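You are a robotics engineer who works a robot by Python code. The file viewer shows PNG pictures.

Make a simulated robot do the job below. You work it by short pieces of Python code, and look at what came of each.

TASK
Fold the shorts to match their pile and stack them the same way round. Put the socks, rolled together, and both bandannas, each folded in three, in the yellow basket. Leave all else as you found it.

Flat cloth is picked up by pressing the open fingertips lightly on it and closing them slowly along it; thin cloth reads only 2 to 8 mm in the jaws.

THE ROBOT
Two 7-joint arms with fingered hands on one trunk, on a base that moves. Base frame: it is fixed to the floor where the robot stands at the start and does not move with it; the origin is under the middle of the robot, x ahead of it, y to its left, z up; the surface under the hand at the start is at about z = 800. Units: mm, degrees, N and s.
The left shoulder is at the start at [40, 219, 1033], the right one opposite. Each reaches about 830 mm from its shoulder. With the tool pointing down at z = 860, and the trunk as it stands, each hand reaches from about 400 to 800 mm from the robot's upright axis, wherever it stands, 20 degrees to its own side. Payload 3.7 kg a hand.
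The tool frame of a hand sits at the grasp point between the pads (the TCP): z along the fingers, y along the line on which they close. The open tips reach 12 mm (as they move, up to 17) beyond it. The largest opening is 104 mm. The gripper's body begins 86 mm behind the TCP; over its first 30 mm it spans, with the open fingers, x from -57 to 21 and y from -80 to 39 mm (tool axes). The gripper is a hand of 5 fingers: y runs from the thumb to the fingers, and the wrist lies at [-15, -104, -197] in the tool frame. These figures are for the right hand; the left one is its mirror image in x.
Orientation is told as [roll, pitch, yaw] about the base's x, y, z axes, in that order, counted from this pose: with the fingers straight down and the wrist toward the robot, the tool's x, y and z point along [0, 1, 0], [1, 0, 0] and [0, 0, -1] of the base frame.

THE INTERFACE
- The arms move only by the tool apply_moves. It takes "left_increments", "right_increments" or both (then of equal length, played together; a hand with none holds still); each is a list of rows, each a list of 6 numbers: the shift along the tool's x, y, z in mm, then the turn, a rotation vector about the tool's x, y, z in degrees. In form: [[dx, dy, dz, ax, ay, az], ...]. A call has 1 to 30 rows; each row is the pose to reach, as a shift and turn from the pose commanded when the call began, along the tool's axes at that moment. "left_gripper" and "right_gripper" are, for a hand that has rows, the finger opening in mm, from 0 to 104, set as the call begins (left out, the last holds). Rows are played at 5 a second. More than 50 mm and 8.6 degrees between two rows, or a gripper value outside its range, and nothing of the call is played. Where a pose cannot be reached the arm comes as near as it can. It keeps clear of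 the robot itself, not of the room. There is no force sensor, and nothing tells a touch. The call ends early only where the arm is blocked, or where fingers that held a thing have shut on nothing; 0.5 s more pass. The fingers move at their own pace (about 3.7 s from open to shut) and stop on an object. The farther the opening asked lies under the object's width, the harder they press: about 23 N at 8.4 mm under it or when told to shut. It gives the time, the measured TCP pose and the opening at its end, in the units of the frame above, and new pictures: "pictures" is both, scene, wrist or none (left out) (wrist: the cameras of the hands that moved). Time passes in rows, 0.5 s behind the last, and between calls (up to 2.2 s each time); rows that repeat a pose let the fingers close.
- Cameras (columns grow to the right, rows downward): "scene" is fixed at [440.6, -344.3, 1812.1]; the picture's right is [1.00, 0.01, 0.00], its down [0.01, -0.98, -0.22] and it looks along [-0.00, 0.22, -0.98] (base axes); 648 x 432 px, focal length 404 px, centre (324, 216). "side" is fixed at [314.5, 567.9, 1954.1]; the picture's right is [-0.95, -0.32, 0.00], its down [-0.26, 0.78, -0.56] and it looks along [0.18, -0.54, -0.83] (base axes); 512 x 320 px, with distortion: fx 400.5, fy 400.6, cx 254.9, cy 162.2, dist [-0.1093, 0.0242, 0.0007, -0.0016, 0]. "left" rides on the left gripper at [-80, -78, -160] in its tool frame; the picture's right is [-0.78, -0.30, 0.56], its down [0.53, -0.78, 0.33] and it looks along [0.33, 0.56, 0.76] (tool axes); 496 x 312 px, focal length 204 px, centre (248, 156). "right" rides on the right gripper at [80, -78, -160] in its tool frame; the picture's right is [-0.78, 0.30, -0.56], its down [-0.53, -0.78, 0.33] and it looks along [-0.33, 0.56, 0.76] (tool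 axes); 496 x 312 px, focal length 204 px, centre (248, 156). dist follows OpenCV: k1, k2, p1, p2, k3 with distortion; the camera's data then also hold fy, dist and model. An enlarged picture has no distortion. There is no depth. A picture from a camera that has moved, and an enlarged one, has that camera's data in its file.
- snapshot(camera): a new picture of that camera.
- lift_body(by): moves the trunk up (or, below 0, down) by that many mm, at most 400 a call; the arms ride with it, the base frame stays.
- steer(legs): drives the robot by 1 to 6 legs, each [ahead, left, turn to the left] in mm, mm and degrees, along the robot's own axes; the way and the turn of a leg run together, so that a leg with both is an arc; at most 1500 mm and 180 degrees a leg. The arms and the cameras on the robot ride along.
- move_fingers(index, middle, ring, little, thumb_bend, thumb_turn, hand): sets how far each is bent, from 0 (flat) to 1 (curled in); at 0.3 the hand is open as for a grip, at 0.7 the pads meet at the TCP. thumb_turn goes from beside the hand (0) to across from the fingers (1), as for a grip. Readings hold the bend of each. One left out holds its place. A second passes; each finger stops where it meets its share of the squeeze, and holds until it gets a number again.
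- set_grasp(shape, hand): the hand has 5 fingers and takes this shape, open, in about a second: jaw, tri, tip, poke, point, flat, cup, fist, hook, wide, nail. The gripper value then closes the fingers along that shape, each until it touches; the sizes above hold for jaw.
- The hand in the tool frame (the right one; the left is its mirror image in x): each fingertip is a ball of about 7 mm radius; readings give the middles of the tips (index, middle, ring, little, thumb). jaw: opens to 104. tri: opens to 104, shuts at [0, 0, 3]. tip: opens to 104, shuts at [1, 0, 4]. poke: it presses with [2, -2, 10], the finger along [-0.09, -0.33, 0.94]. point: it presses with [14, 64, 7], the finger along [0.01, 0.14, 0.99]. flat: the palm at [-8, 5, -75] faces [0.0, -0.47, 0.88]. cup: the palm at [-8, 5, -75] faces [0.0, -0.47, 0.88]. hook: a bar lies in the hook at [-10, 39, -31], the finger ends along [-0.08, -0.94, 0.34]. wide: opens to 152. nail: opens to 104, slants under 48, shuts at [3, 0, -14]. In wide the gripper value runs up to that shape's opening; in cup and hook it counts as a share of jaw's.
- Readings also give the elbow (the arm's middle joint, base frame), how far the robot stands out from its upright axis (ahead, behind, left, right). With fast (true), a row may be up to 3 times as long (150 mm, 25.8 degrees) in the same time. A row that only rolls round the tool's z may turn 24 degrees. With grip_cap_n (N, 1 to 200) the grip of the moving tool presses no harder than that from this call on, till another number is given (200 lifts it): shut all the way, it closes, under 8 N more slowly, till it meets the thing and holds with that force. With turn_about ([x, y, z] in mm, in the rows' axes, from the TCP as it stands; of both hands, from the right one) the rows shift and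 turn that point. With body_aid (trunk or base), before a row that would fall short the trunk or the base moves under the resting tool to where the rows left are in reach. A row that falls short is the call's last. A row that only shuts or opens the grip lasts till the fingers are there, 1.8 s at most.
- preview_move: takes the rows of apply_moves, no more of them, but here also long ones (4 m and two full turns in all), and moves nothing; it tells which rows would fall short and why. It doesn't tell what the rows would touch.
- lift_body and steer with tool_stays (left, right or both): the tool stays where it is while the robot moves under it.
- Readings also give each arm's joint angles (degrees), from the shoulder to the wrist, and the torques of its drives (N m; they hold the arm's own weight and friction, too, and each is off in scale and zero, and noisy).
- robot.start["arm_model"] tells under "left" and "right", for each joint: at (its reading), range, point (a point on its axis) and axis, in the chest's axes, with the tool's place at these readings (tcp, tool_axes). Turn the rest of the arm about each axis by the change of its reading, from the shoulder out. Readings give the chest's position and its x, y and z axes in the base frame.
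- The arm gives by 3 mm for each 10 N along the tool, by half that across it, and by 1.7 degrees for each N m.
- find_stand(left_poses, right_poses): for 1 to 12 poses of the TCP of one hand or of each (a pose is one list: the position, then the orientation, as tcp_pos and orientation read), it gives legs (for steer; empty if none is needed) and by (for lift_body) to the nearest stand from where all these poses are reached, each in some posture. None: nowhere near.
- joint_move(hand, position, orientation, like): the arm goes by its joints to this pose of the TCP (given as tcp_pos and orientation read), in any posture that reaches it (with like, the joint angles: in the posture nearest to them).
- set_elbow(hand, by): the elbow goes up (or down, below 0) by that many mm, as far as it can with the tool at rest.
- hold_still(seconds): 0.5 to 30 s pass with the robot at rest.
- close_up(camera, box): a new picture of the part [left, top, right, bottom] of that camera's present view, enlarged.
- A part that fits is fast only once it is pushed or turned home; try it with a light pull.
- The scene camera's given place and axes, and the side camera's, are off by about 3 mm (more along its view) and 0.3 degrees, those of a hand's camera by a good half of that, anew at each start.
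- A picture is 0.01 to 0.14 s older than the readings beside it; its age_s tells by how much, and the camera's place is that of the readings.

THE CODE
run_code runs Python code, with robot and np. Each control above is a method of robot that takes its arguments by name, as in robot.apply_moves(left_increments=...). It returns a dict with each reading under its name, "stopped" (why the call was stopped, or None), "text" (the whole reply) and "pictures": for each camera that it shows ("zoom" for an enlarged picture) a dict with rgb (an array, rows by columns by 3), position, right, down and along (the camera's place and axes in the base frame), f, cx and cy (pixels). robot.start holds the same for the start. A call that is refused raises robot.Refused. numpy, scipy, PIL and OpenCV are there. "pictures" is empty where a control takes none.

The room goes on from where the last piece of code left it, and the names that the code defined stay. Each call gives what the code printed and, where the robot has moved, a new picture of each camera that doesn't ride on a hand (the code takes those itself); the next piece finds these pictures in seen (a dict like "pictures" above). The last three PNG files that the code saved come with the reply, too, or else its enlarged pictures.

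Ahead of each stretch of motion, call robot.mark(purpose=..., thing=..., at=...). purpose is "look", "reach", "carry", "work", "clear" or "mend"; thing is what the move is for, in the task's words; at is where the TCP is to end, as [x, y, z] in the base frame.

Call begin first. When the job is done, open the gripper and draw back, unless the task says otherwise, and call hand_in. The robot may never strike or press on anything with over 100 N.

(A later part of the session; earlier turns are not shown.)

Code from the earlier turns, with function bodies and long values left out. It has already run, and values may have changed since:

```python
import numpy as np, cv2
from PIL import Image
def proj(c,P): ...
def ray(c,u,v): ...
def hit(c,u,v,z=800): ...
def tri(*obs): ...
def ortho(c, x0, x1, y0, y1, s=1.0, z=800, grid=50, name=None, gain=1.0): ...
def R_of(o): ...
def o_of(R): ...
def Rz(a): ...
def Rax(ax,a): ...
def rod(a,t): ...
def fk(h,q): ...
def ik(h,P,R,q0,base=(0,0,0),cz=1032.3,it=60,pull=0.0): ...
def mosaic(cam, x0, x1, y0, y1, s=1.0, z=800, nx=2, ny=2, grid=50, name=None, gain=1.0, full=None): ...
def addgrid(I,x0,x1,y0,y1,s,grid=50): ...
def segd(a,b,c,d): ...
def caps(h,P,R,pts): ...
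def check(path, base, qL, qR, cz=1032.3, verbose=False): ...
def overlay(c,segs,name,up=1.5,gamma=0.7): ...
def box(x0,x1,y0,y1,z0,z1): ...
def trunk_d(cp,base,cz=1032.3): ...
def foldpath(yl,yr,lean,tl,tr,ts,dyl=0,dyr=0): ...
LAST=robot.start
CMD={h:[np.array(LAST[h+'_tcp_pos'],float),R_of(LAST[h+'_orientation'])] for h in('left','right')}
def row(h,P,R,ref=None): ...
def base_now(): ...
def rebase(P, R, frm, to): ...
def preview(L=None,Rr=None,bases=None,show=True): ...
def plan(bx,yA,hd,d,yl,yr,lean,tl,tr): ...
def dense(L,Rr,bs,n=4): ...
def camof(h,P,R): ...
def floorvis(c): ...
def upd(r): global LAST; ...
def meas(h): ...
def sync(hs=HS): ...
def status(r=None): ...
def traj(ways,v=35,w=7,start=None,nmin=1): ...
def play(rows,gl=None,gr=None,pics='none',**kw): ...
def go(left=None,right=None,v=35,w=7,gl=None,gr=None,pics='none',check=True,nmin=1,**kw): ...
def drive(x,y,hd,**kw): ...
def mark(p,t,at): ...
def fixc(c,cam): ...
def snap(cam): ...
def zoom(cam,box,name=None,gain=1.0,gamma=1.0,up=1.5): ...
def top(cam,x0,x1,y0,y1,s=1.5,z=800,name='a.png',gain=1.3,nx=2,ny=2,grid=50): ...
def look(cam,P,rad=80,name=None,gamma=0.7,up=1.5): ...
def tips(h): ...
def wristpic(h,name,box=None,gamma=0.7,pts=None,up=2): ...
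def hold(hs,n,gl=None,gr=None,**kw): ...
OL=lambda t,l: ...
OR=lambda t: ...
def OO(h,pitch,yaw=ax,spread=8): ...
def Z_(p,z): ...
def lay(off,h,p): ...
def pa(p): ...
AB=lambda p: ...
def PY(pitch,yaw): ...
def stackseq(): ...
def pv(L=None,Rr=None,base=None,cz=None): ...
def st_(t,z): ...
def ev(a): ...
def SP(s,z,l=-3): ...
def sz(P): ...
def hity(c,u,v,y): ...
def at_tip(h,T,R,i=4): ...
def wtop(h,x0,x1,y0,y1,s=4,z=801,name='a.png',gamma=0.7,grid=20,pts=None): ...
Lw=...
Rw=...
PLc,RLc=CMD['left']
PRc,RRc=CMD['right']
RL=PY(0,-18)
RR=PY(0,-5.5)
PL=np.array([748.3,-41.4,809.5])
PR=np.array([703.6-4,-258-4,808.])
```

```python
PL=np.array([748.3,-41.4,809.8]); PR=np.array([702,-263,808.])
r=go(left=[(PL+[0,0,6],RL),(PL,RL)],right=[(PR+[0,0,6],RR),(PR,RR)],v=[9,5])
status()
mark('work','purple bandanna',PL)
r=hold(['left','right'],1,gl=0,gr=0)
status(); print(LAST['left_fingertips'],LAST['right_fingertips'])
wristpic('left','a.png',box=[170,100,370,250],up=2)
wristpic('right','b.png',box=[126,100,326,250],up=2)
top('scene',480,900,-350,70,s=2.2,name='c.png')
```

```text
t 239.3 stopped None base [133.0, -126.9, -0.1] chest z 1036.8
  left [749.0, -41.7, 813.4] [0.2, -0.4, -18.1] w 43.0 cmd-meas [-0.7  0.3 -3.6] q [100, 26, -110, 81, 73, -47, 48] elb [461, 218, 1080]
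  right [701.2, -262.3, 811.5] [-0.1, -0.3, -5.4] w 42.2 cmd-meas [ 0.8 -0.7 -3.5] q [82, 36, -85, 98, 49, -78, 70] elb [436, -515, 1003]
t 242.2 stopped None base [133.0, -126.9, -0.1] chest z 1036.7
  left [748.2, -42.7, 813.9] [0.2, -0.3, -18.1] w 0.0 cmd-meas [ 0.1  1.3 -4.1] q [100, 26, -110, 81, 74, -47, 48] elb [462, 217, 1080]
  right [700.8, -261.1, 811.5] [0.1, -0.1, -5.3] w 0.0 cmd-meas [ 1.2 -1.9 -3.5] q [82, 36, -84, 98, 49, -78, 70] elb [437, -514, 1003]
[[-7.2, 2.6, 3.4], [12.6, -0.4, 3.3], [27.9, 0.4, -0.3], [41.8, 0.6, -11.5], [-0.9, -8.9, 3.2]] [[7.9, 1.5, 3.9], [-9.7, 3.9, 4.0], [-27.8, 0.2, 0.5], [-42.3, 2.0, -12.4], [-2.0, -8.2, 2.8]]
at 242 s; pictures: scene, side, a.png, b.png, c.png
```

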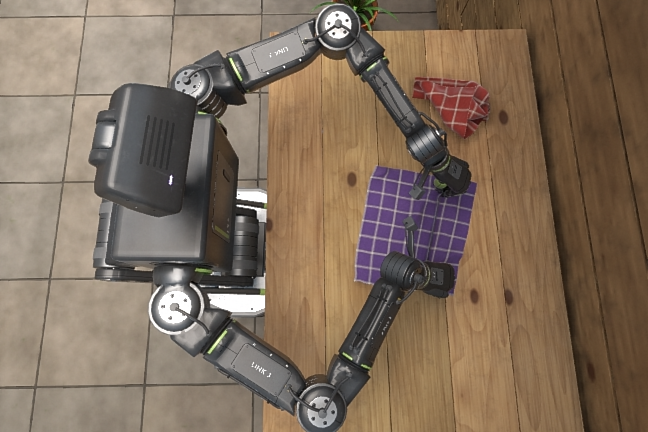

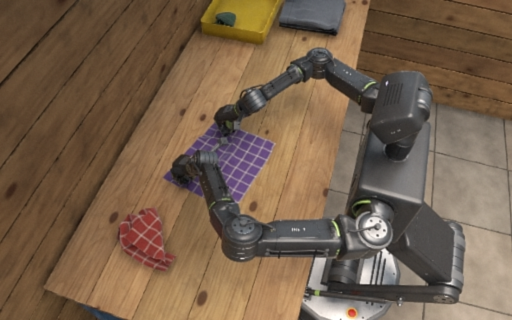

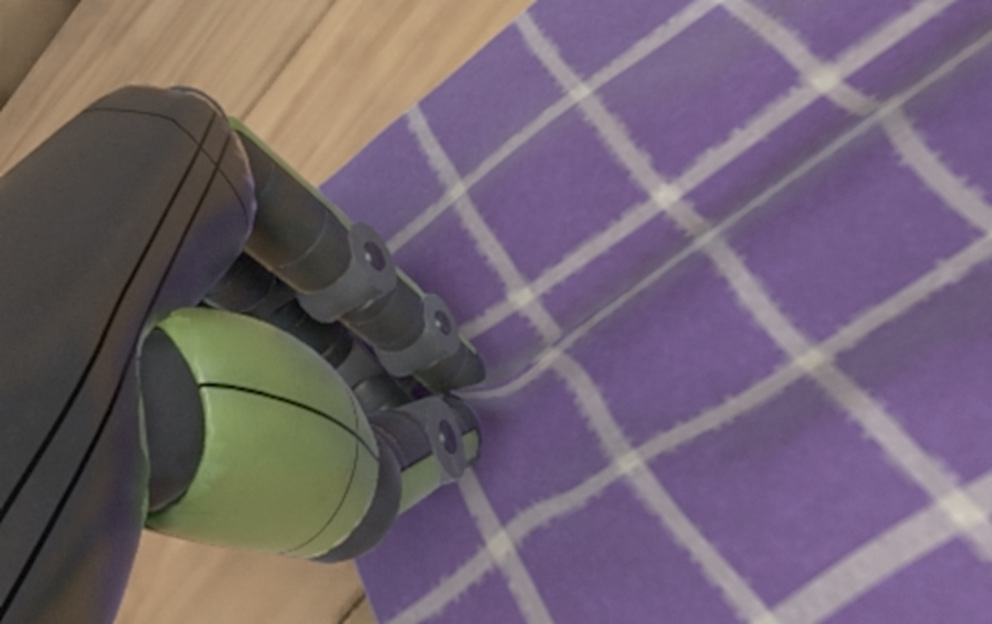

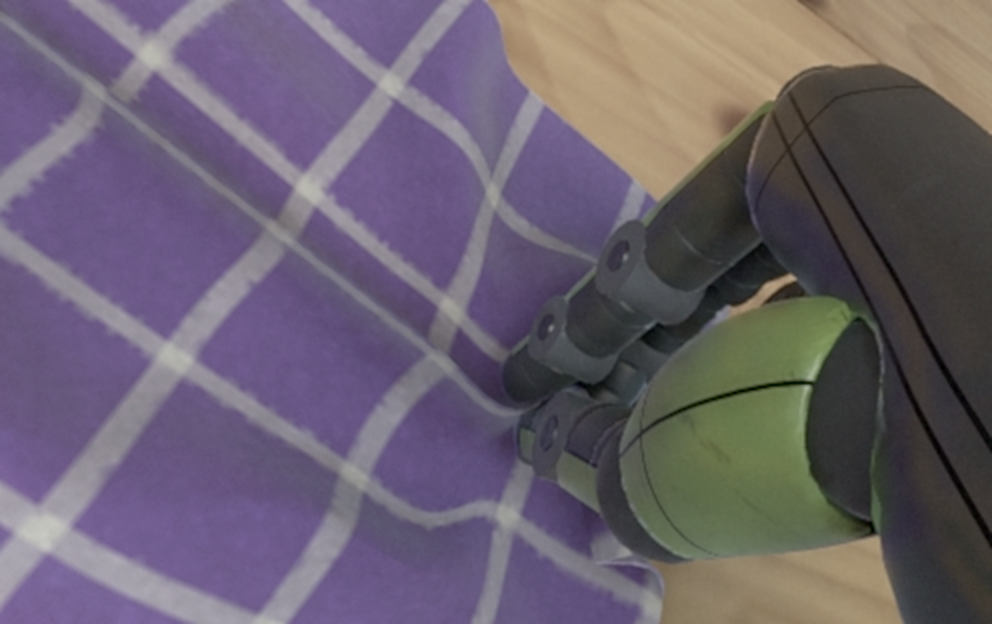

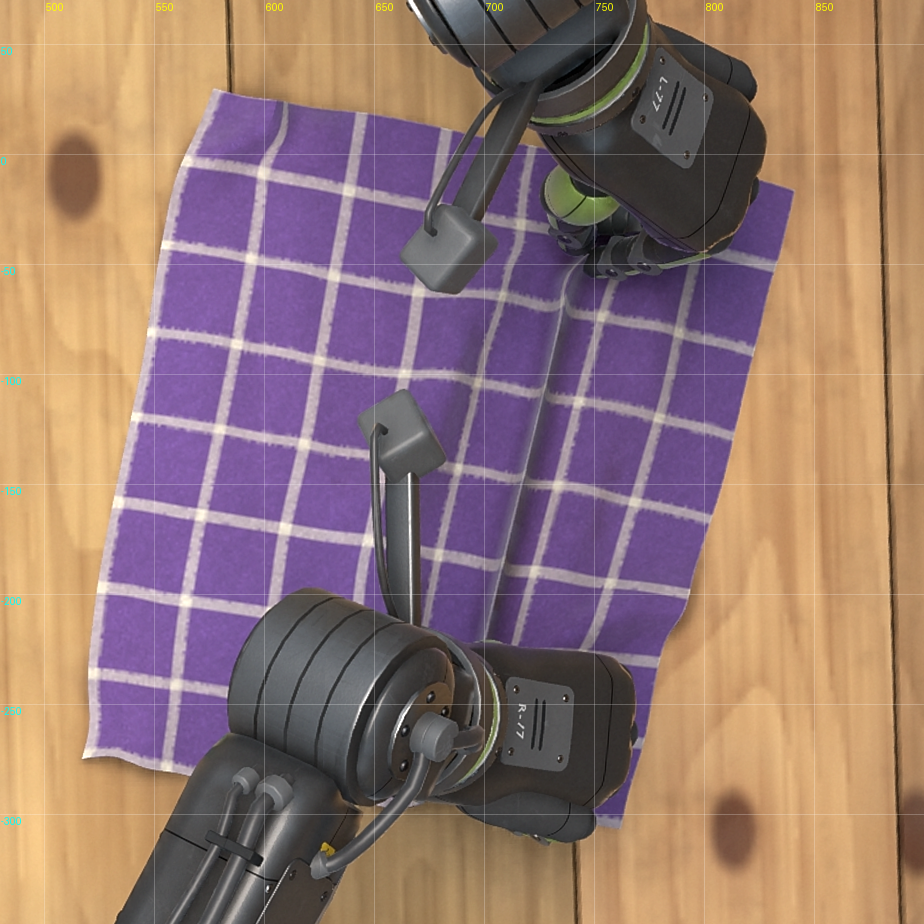

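```python
mark('carry','purple bandanna',(800,-16,1095))
r=go(left=[(PL+[0,0,25],RL),(np.array([745,-38,930.]),PY(3,-15)),(np.array([765,-28,1020.]),PY(8,-10)),(np.array([790,-25,1095.]),PY(14,-6))],
     right=[(PR+[0,0,27],RR),(np.array([712,-262,930.]),PY(3,-2)),(np.array([750,-254,1020.]),PY(8,3)),(np.array([790,-251,1095.]),PY(14,6))],v=[12,28,32,28])
status()
cL=wristpic('left','a.png'); cR=wristpic('right','b.png')
cd=look('side',(790,-140,980),200,'c.png',gamma=0.7,up=1.9)
```

```text
t 245.3 stopped None base [133.0, -126.9, -0.1] chest z 1036.8
  left [789.9, -25.1, 1094.6] [0.0, -13.8, -6.2] w 0.0 cmd-meas [0.1 0.1 0.4] q [122, 22, -102, 68, 83, -63, 44] elb [429, 197, 1193]
  right [788.8, -249.2, 1095.1] [0.2, -13.8, 5.7] w 0.0 cmd-meas [ 1.2 -1.8 -0.1] q [106, 25, -72, 70, 64, -78, 38] elb [453, -459, 1125]
at 247 s; pictures: scene, side, a.png, b.png, c.png
```

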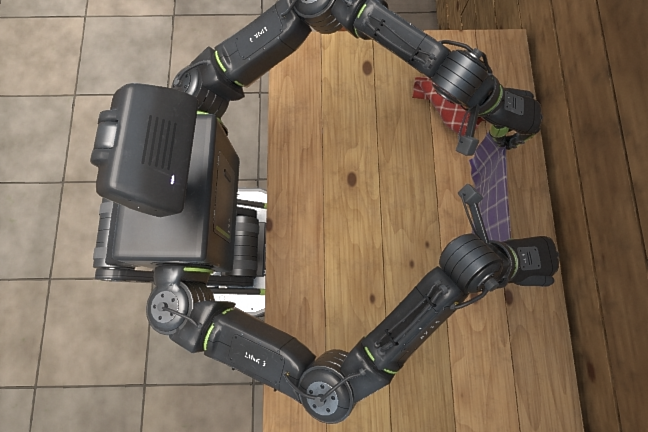

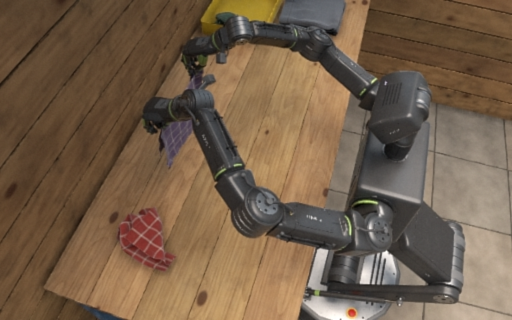

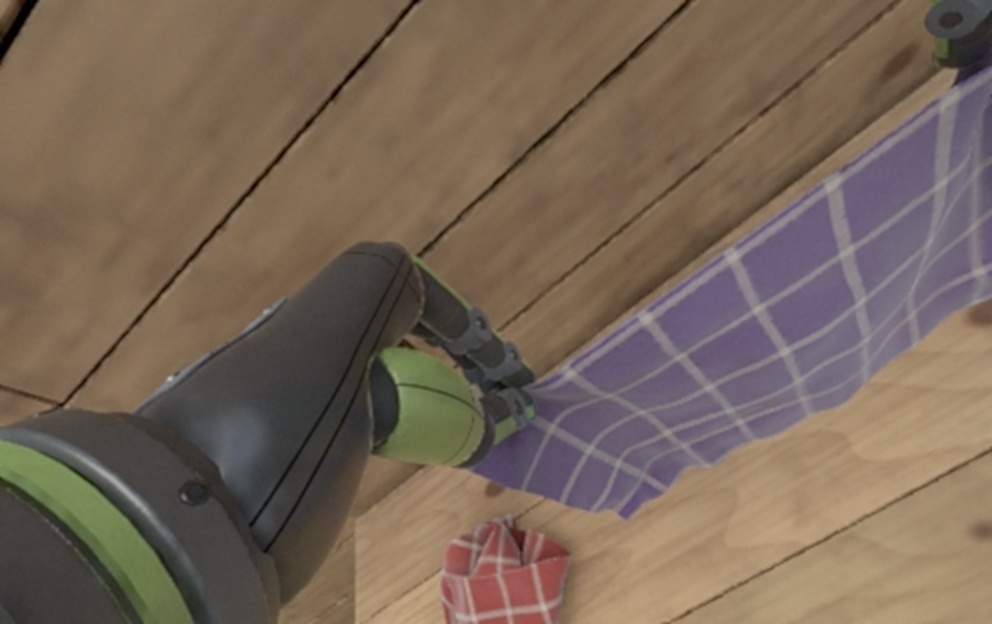

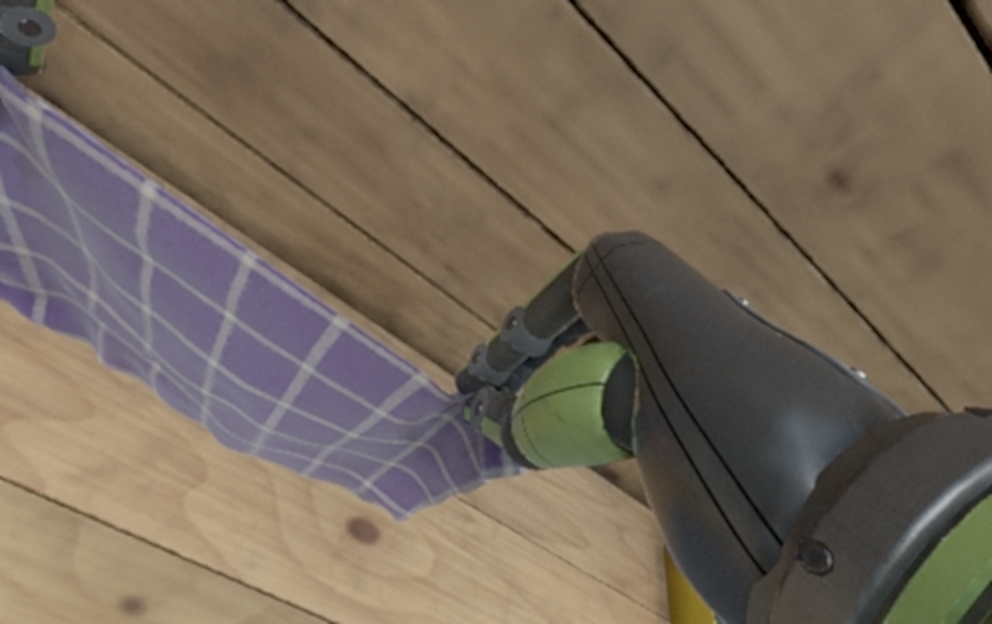

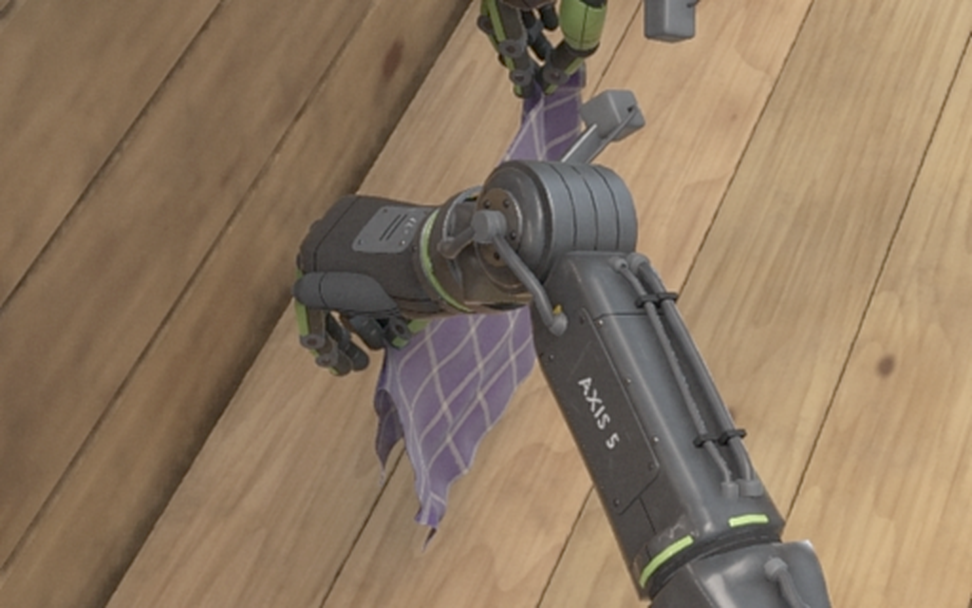

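```python
cL=wristpic('left','a.png',box=[220,130,496,300],up=2)
cd=look('side',(790,0,950),90,'b.png',gamma=0.7,up=2)
cs=look('scene',(790,-120,980),130,'c.png',gamma=0.7,up=1.5)
cR=zoom('right',[0,120,276,290])
Image.fromarray((255*(cR['rgb']/255.)**0.7).astype(np.uint8)).resize((992,624)).save('d.png')
```

```text
at 248 s; pictures: b.png, c.png, d.png
```

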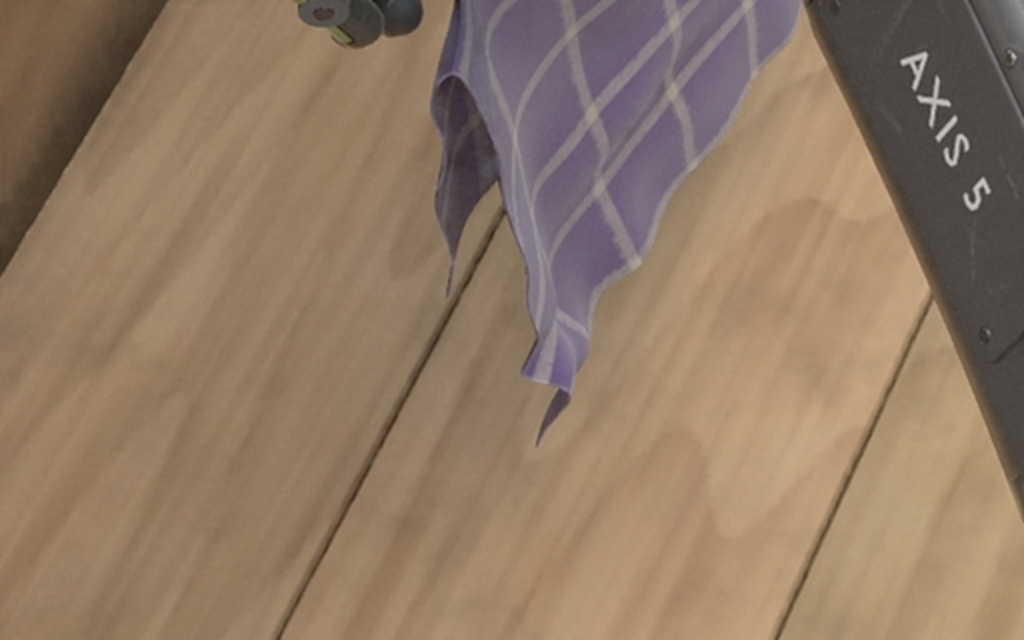

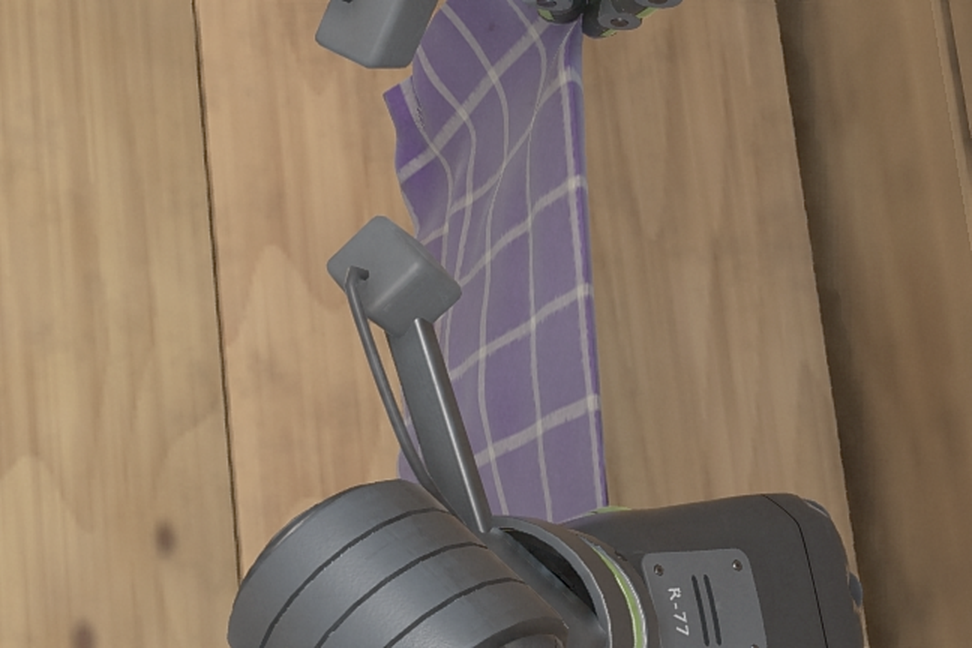

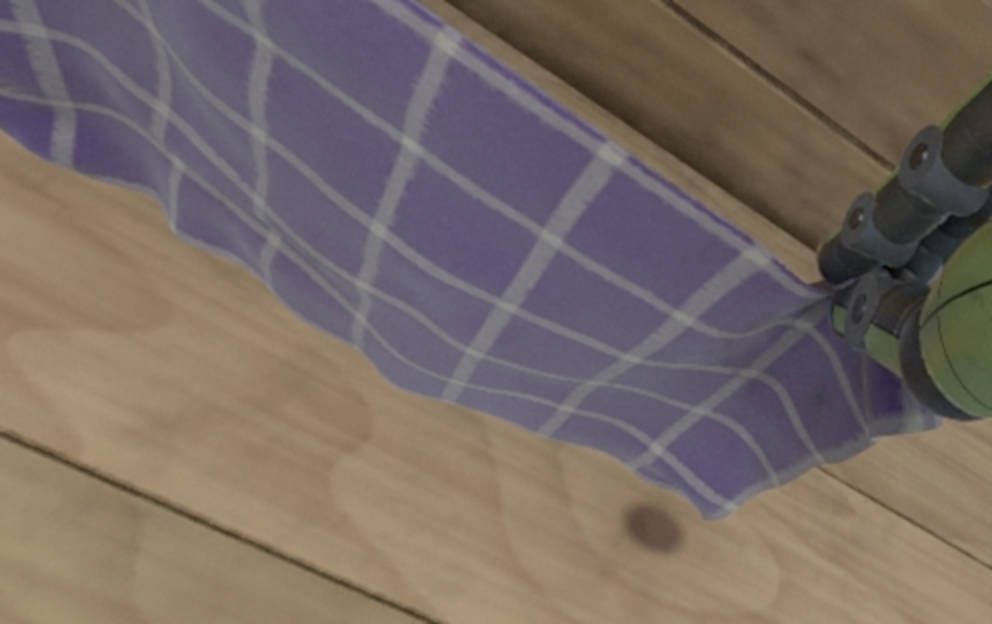

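View a.png

```text
The path a.png is not an absolute path, it should start with `/`. Maybe you meant /a.png?
```

```python
cL=wristpic('left','a.png',box=[220,130,496,300],up=2)
cR=wristpic('right','b.png',box=[0,120,276,290],up=2)
```

```text
at 248 s; pictures: a.png, b.png
```

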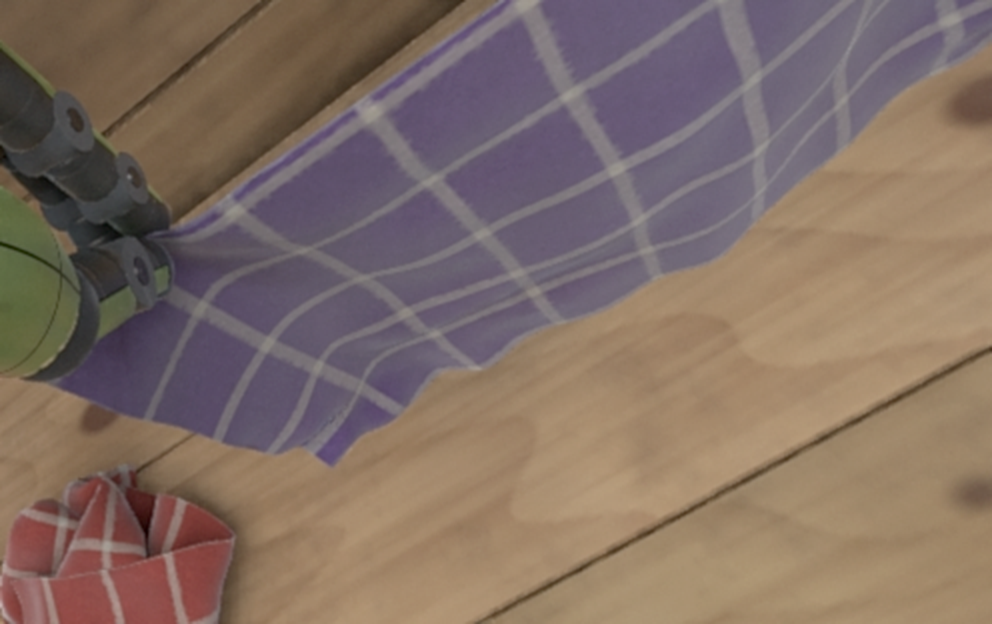

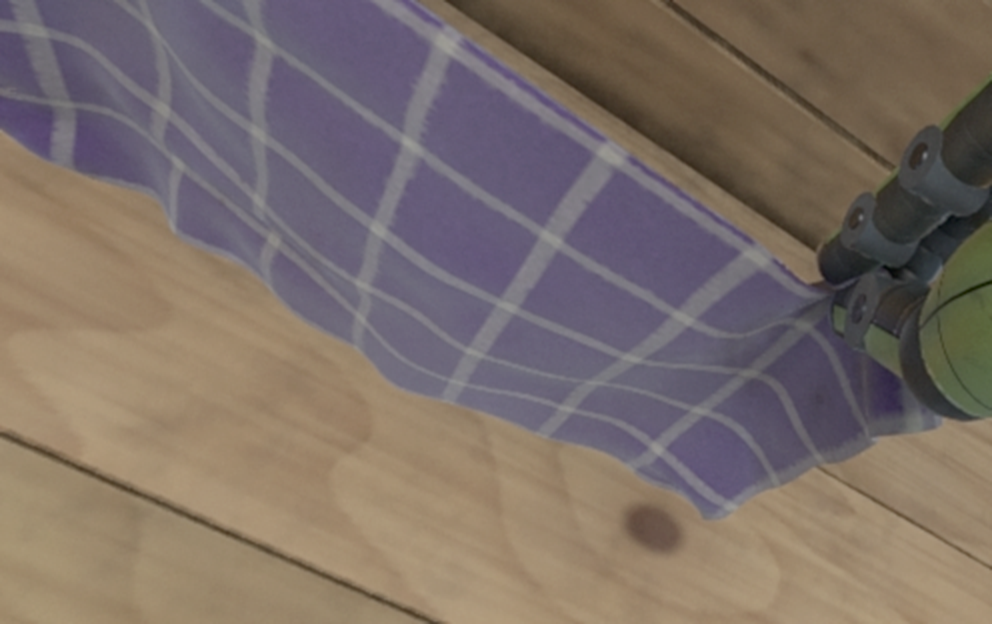

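```python
Lp=[(400,412),(478,368),(560,322),(655,276),(757,217),(843,148),(940,70)]
Rp=[(62,165),(175,230),(268,283),(357,347),(447,402),(545,435),(635,467)]
for l_,r_ in zip(Lp,Rp):
    P,e=tri((cL,l_[0]/2,l_[1]/2),(cR,r_[0]/2,r_[1]/2)); print(np.round(P),np.round(e,1))
print('mid stripe')
for l_,r_ in zip([(525,2),(572,95),(617,168),(638,217),(648,247)],[(447,38),(413,147),(378,232),(363,282),(360,318)]):
    P,e=tri((cL,l_[0]/2,l_[1]/2),(cR,r_[0]/2,r_[1]/2)); print(np.round(P),np.round(e,1))
print('flap corner',tri((cd,447/2,296/2),(cd,447/2,296/2)) if False else '')
Sb=(165,-945,0)
yc=-970
for p,pt in [((875,1015),15),((800,940),8),((770,905),3),((820,860),-3),((862,828),-12)]:
    print(p,pv([((p[0],yc+113,p[1]),PY(pt,-4))],[((p[0]+6,yc-113,p[1]),PY(pt,8))],base=Sb))
look('side',(880,-970,830),230,'c.png',gamma=0.7,up=1.9)
```

```text
[795. -27. 877.] [2.8 2.8]
[798. -65. 868.] [3. 3.]
[ 795. -105.  876.] [2.9 2.9]
[ 792. -146.  872.] [3.7 3.7]
[ 790. -187.  877.] [4.6 4.6]
[ 801. -231.  865.] [4.1 4.1]
[ 809. -276.  863.] [4. 4.]
mid stripe
[ 781. -137. 1085.] [1.1 1.1]
[ 782. -139. 1039.] [2.1 2.1]
[ 778. -141.  999.] [3. 3.]
[ 780. -142.  959.] [3. 3.]
[ 785. -144.  919.] [3.6 3.6]
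flap corner 
(875, 1015) []
(800, 940) []
(770, 905) []
(820, 860) []
(862, 828) []
at 248 s; pictures: scene, side, c.png
```

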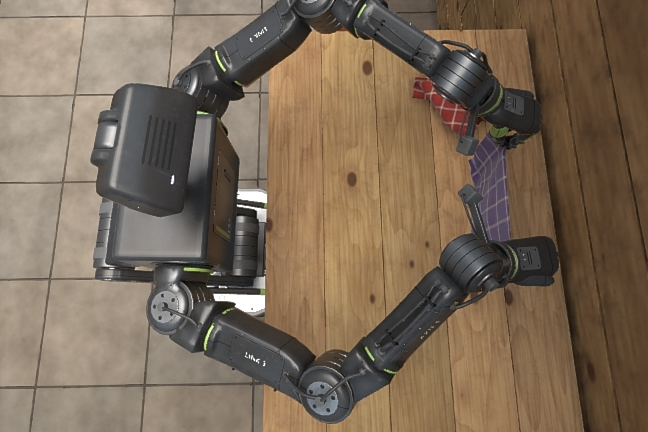

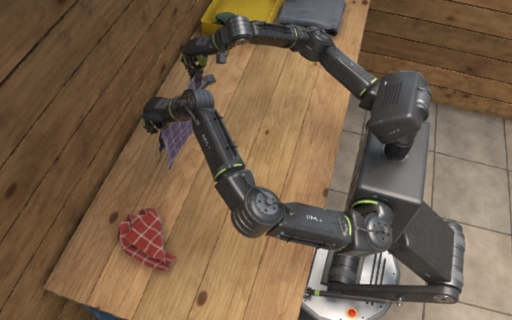

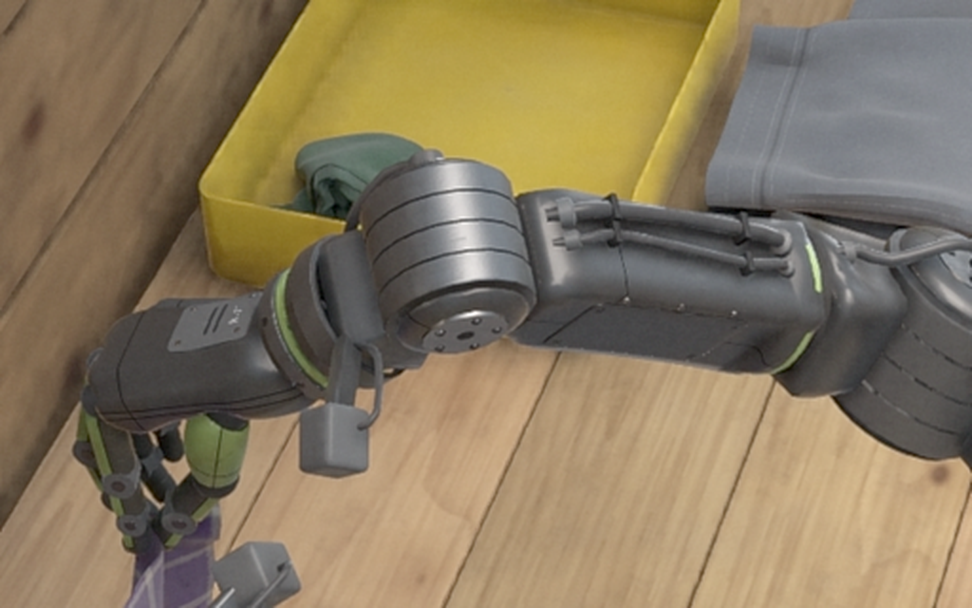

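```python
mark('carry','purple bandanna',(845,-857,1115))
r=go(left=[(np.array([811,-39,1115.]),PY(20,-4.5))],right=[(np.array([817,-265,1115.]),PY(20,7.5))],v=15)
drive(165,-945,0); status()
cL=wristpic('left','a.png'); cR=wristpic('right','b.png')
cd=look('side',(860,-970,900),260,'c.png',gamma=0.7,up=1.9)
```

```text
t 254.5 stopped None base [168.1, -942.3, 0.5] chest z 1036.3
  left [847.5, -849.2, 1114.9] [0.0, -20.1, -3.6] w 0.0 cmd-meas [0. 0. 0.] q [122, 19, -102, 65, 78, -60, 49] elb [466, -634, 1197]
  right [855.8, -1074.2, 1115.5] [-0.1, -20.0, 8.5] w 0.0 cmd-meas [0. 0. 0.] q [107, 26, -73, 66, 63, -70, 33] elb [493, -1278, 1127]
at 255 s; pictures: scene, side, a.png, b.png, c.png
```

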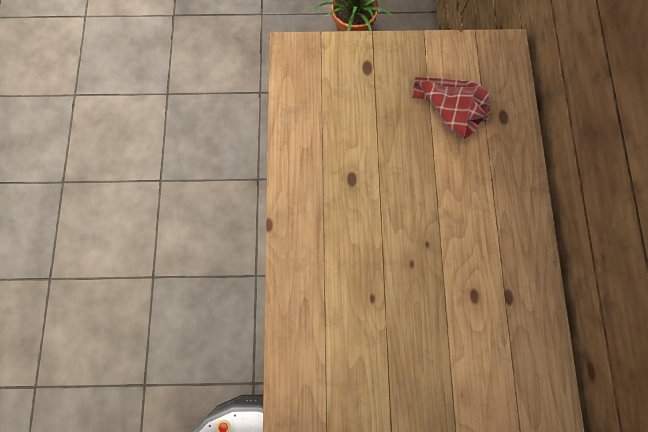

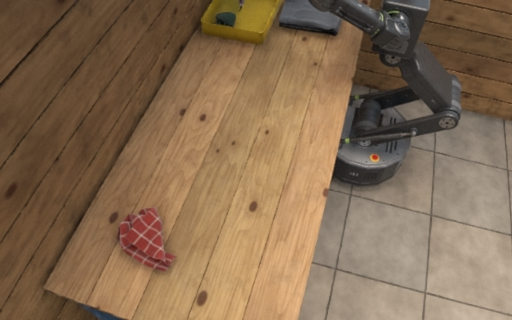

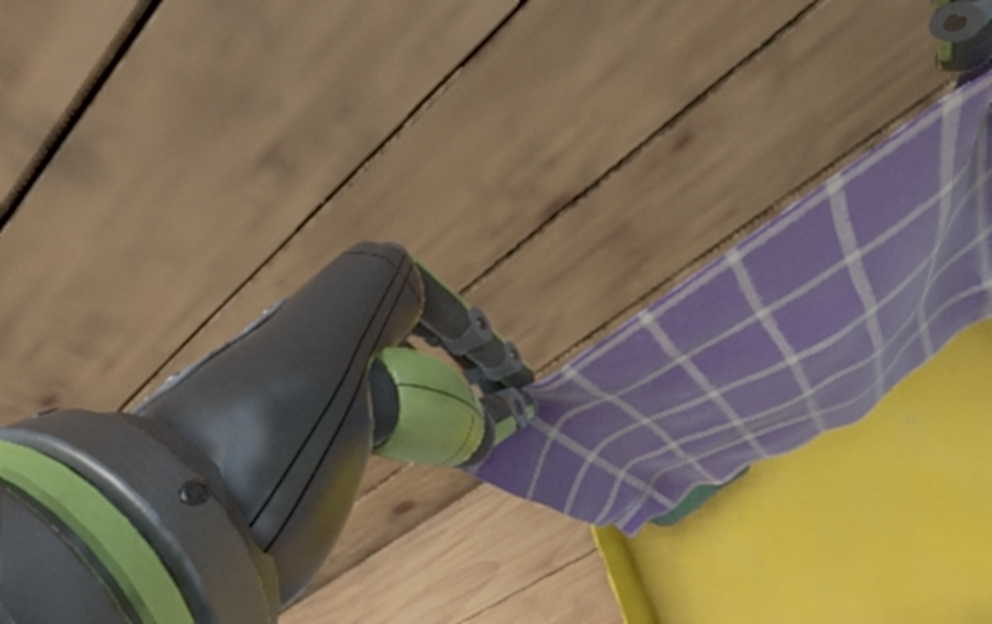

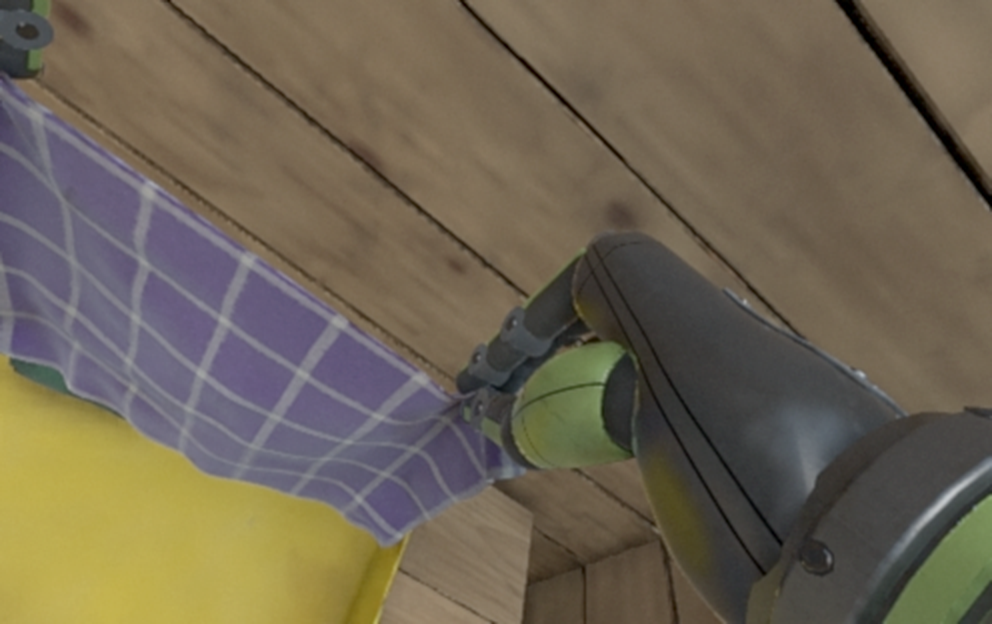

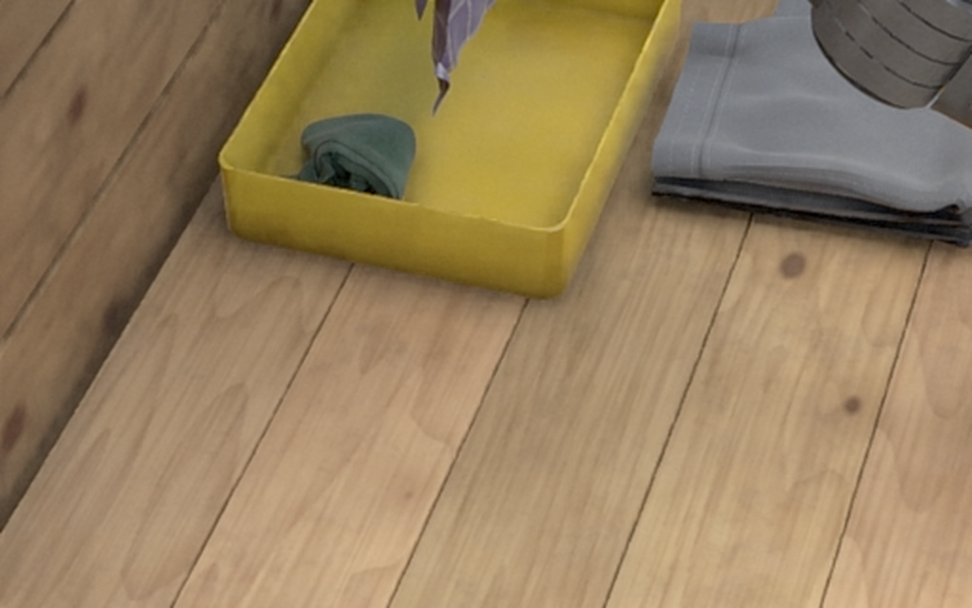

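```python
wtop('left',700,1060,-1200,-740,s=1.8,z=867,name='a.png',grid=50)
wtop('right',700,1060,-1220,-740,s=1.8,z=867,name='b.png',grid=50)
top('side',700,1060,-1200,-740,s=1.8,z=867,name='c.png',nx=1,ny=1)
for u,v in [(412,165),(415,135),(405,195)]: print([np.round(hit(cd,u/1.9,v/1.9,z)) for z in (810,825,840)])
```

```text
[array([ 901., -894.,  810.]), array([ 893., -875.,  825.]), array([ 885., -856.,  840.])]
[array([ 912., -933.,  810.]), array([ 904., -914.,  825.]), array([ 897., -894.,  840.])]
[array([ 892., -855.,  810.]), array([ 885., -836.,  825.]), array([ 877., -817.,  840.])]
at 255 s; pictures: a.png, b.png, c.png
```

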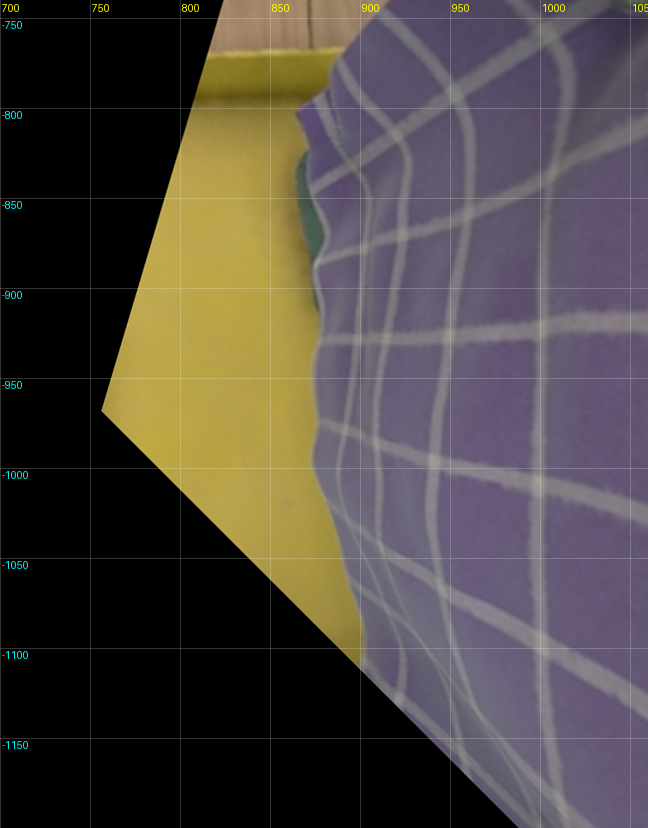

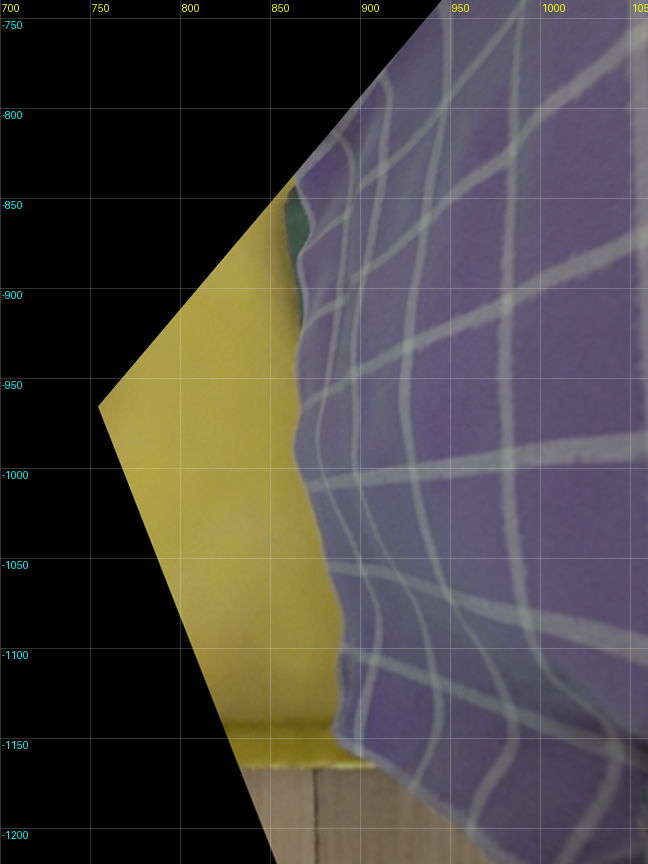

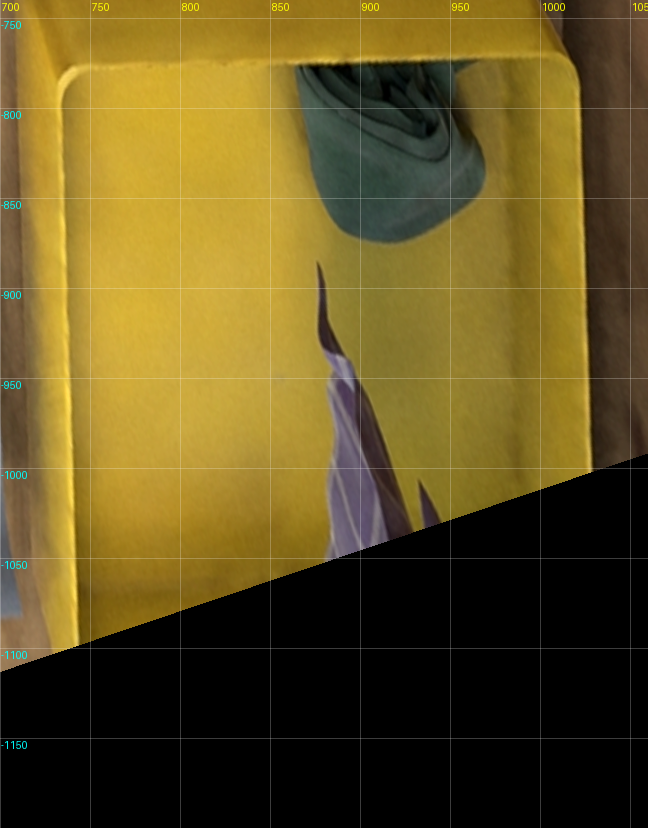

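```python
def two(path,yc=-968,half=112.5,ang=1.5,spread=6):
    L=[];Rr=[]
    for x,z,pt in path:
        c=np.array([x,yc,z],float); n=np.array([-np.sin(np.radians(ang)),np.cos(np.radians(ang)),0])
        L.append((c+half*n,PY(pt,ang-spread))); Rr.append((c-half*n,PY(pt,ang+spread)))
    return dict(left=L,right=Rr)
w1=two([(858,1050,16),(850,1012,13),(826,996,11),(785,960,7),(752,927,3)])
mark('work','purple bandanna',w1['left'][-1][0])
r=go(**w1,v=[25,14,12,14,12])
status()
cL=wristpic('left','a.png'); cR=wristpic('right','b.png')
cd=look('side',(820,-930,850),170,'c.png',gamma=0.7,up=1.9)
```

```text
t 258.9 stopped None base [168.1, -942.3, 0.5] chest z 1035.5
  left [748.5, -855.7, 926.7] [-0.2, -3.2, -4.2] w 0.0 cmd-meas [0.6 0.2 0.3] q [114, 28, -108, 94, 74, -63, 68] elb [471, -587, 1147]
  right [754.8, -1080.0, 926.1] [-0.1, -2.9, 7.4] w 0.0 cmd-meas [ 0.1 -0.5  0.9] q [92, 39, -78, 96, 62, -78, 50] elb [474, -1340, 1050]
at 259 s; pictures: scene, side, a.png, b.png, c.png
```

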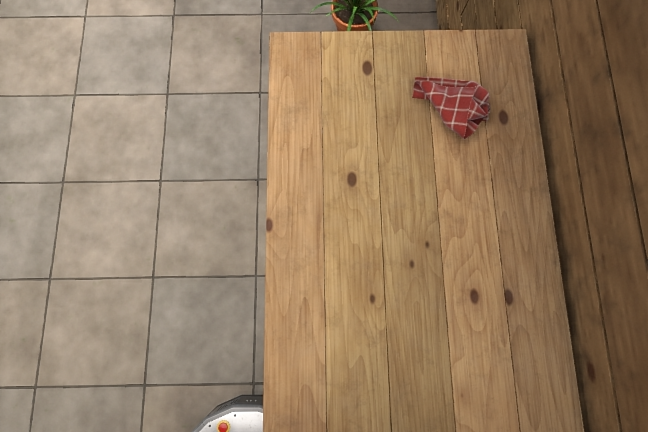

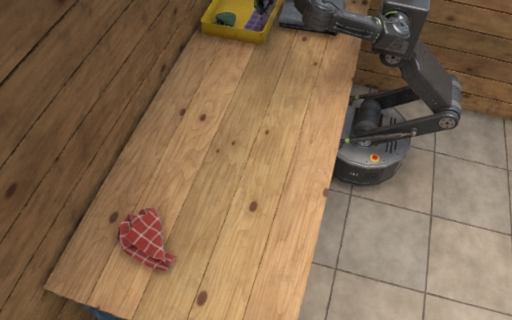

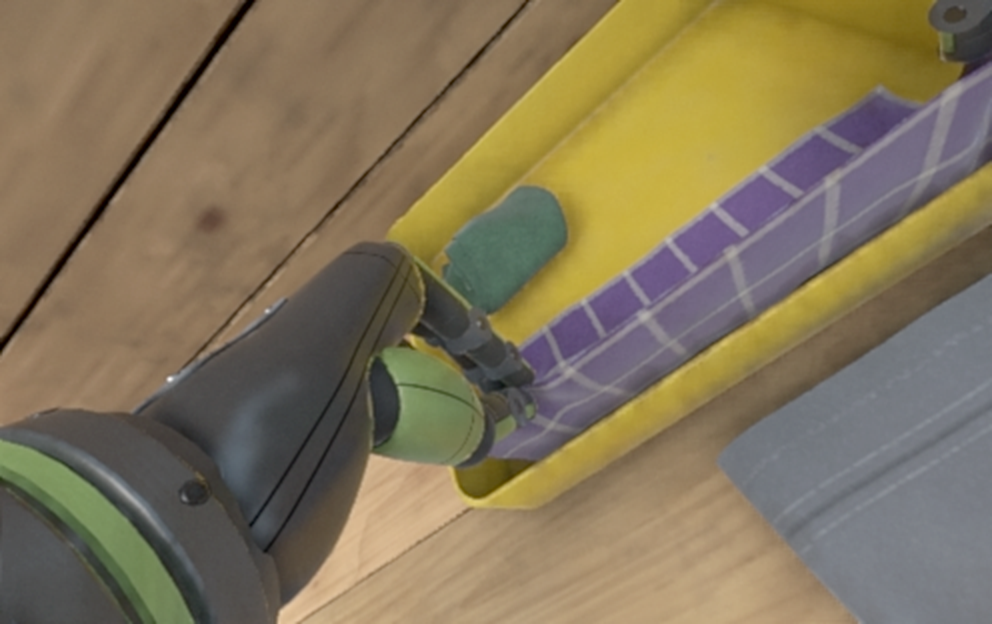

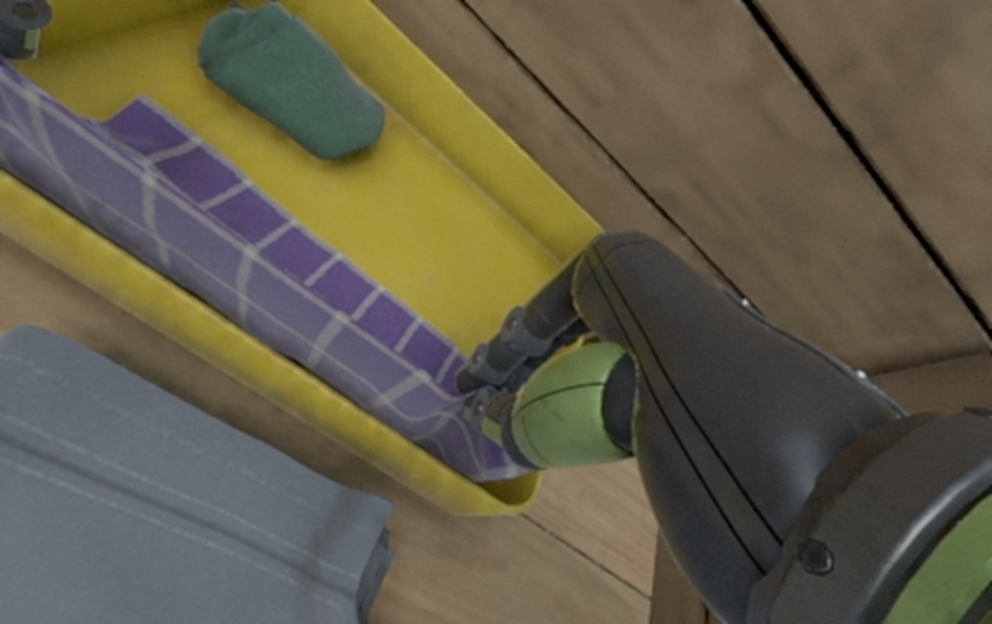

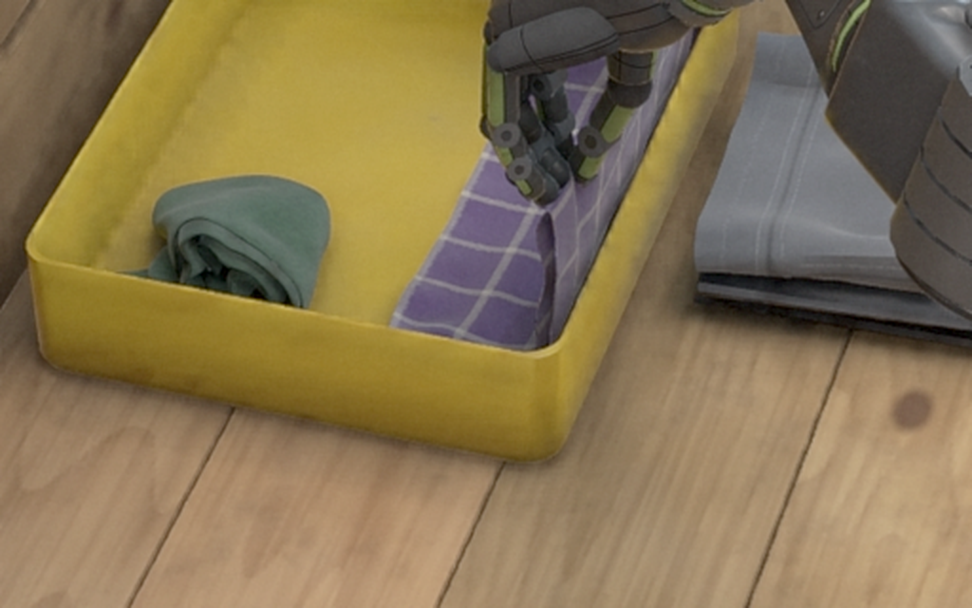

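```python
for u,v in [(547,328),(585,301),(627,273),(670,238),(714,205),(765,168),(820,128),(880,87)]: print('L',np.round(hit(cL,u/2,v/2,805)))
for u,v in [(140,97),(200,140),(248,181),(296,219),(339,254),(381,288),(421,320),(455,350)]: print('R',np.round(hit(cR,u/2,v/2,805)))
for u,v in [(393,320),(413,279),(441,236),(463,195),(484,156)]: print('S',np.round(hit(cd,u/1.9,v/1.9,805)))
cd=look('side',(775,-850,850),75,'a.png',gamma=0.6,up=1.9)
top('side',720,900,-1100,-800,s=3,z=805,name='b.png',nx=1,ny=1,grid=20,gain=1.7)
```

```text
L [ 844. -856.  805.]
L [ 843. -895.  805.]
L [ 841. -934.  805.]
L [ 844. -973.  805.]
L [  845. -1010.   805.]
L [  845. -1050.   805.]
L [  845. -1089.   805.]
L [  843. -1127.   805.]
R [ 840. -820.  805.]
R [ 843. -861.  805.]
R [ 841. -899.  805.]
R [ 841. -939.  805.]
R [ 841. -977.  805.]
R [  841. -1017.   805.]
R [  841. -1057.   805.]
R [  838. -1094.   805.]
S [ 849. -860.  805.]
S [ 850. -896.  805.]
S [ 848. -937.  805.]
S [ 848. -975.  805.]
S [  849. -1013.   805.]
at 259 s; pictures: a.png, b.png
```

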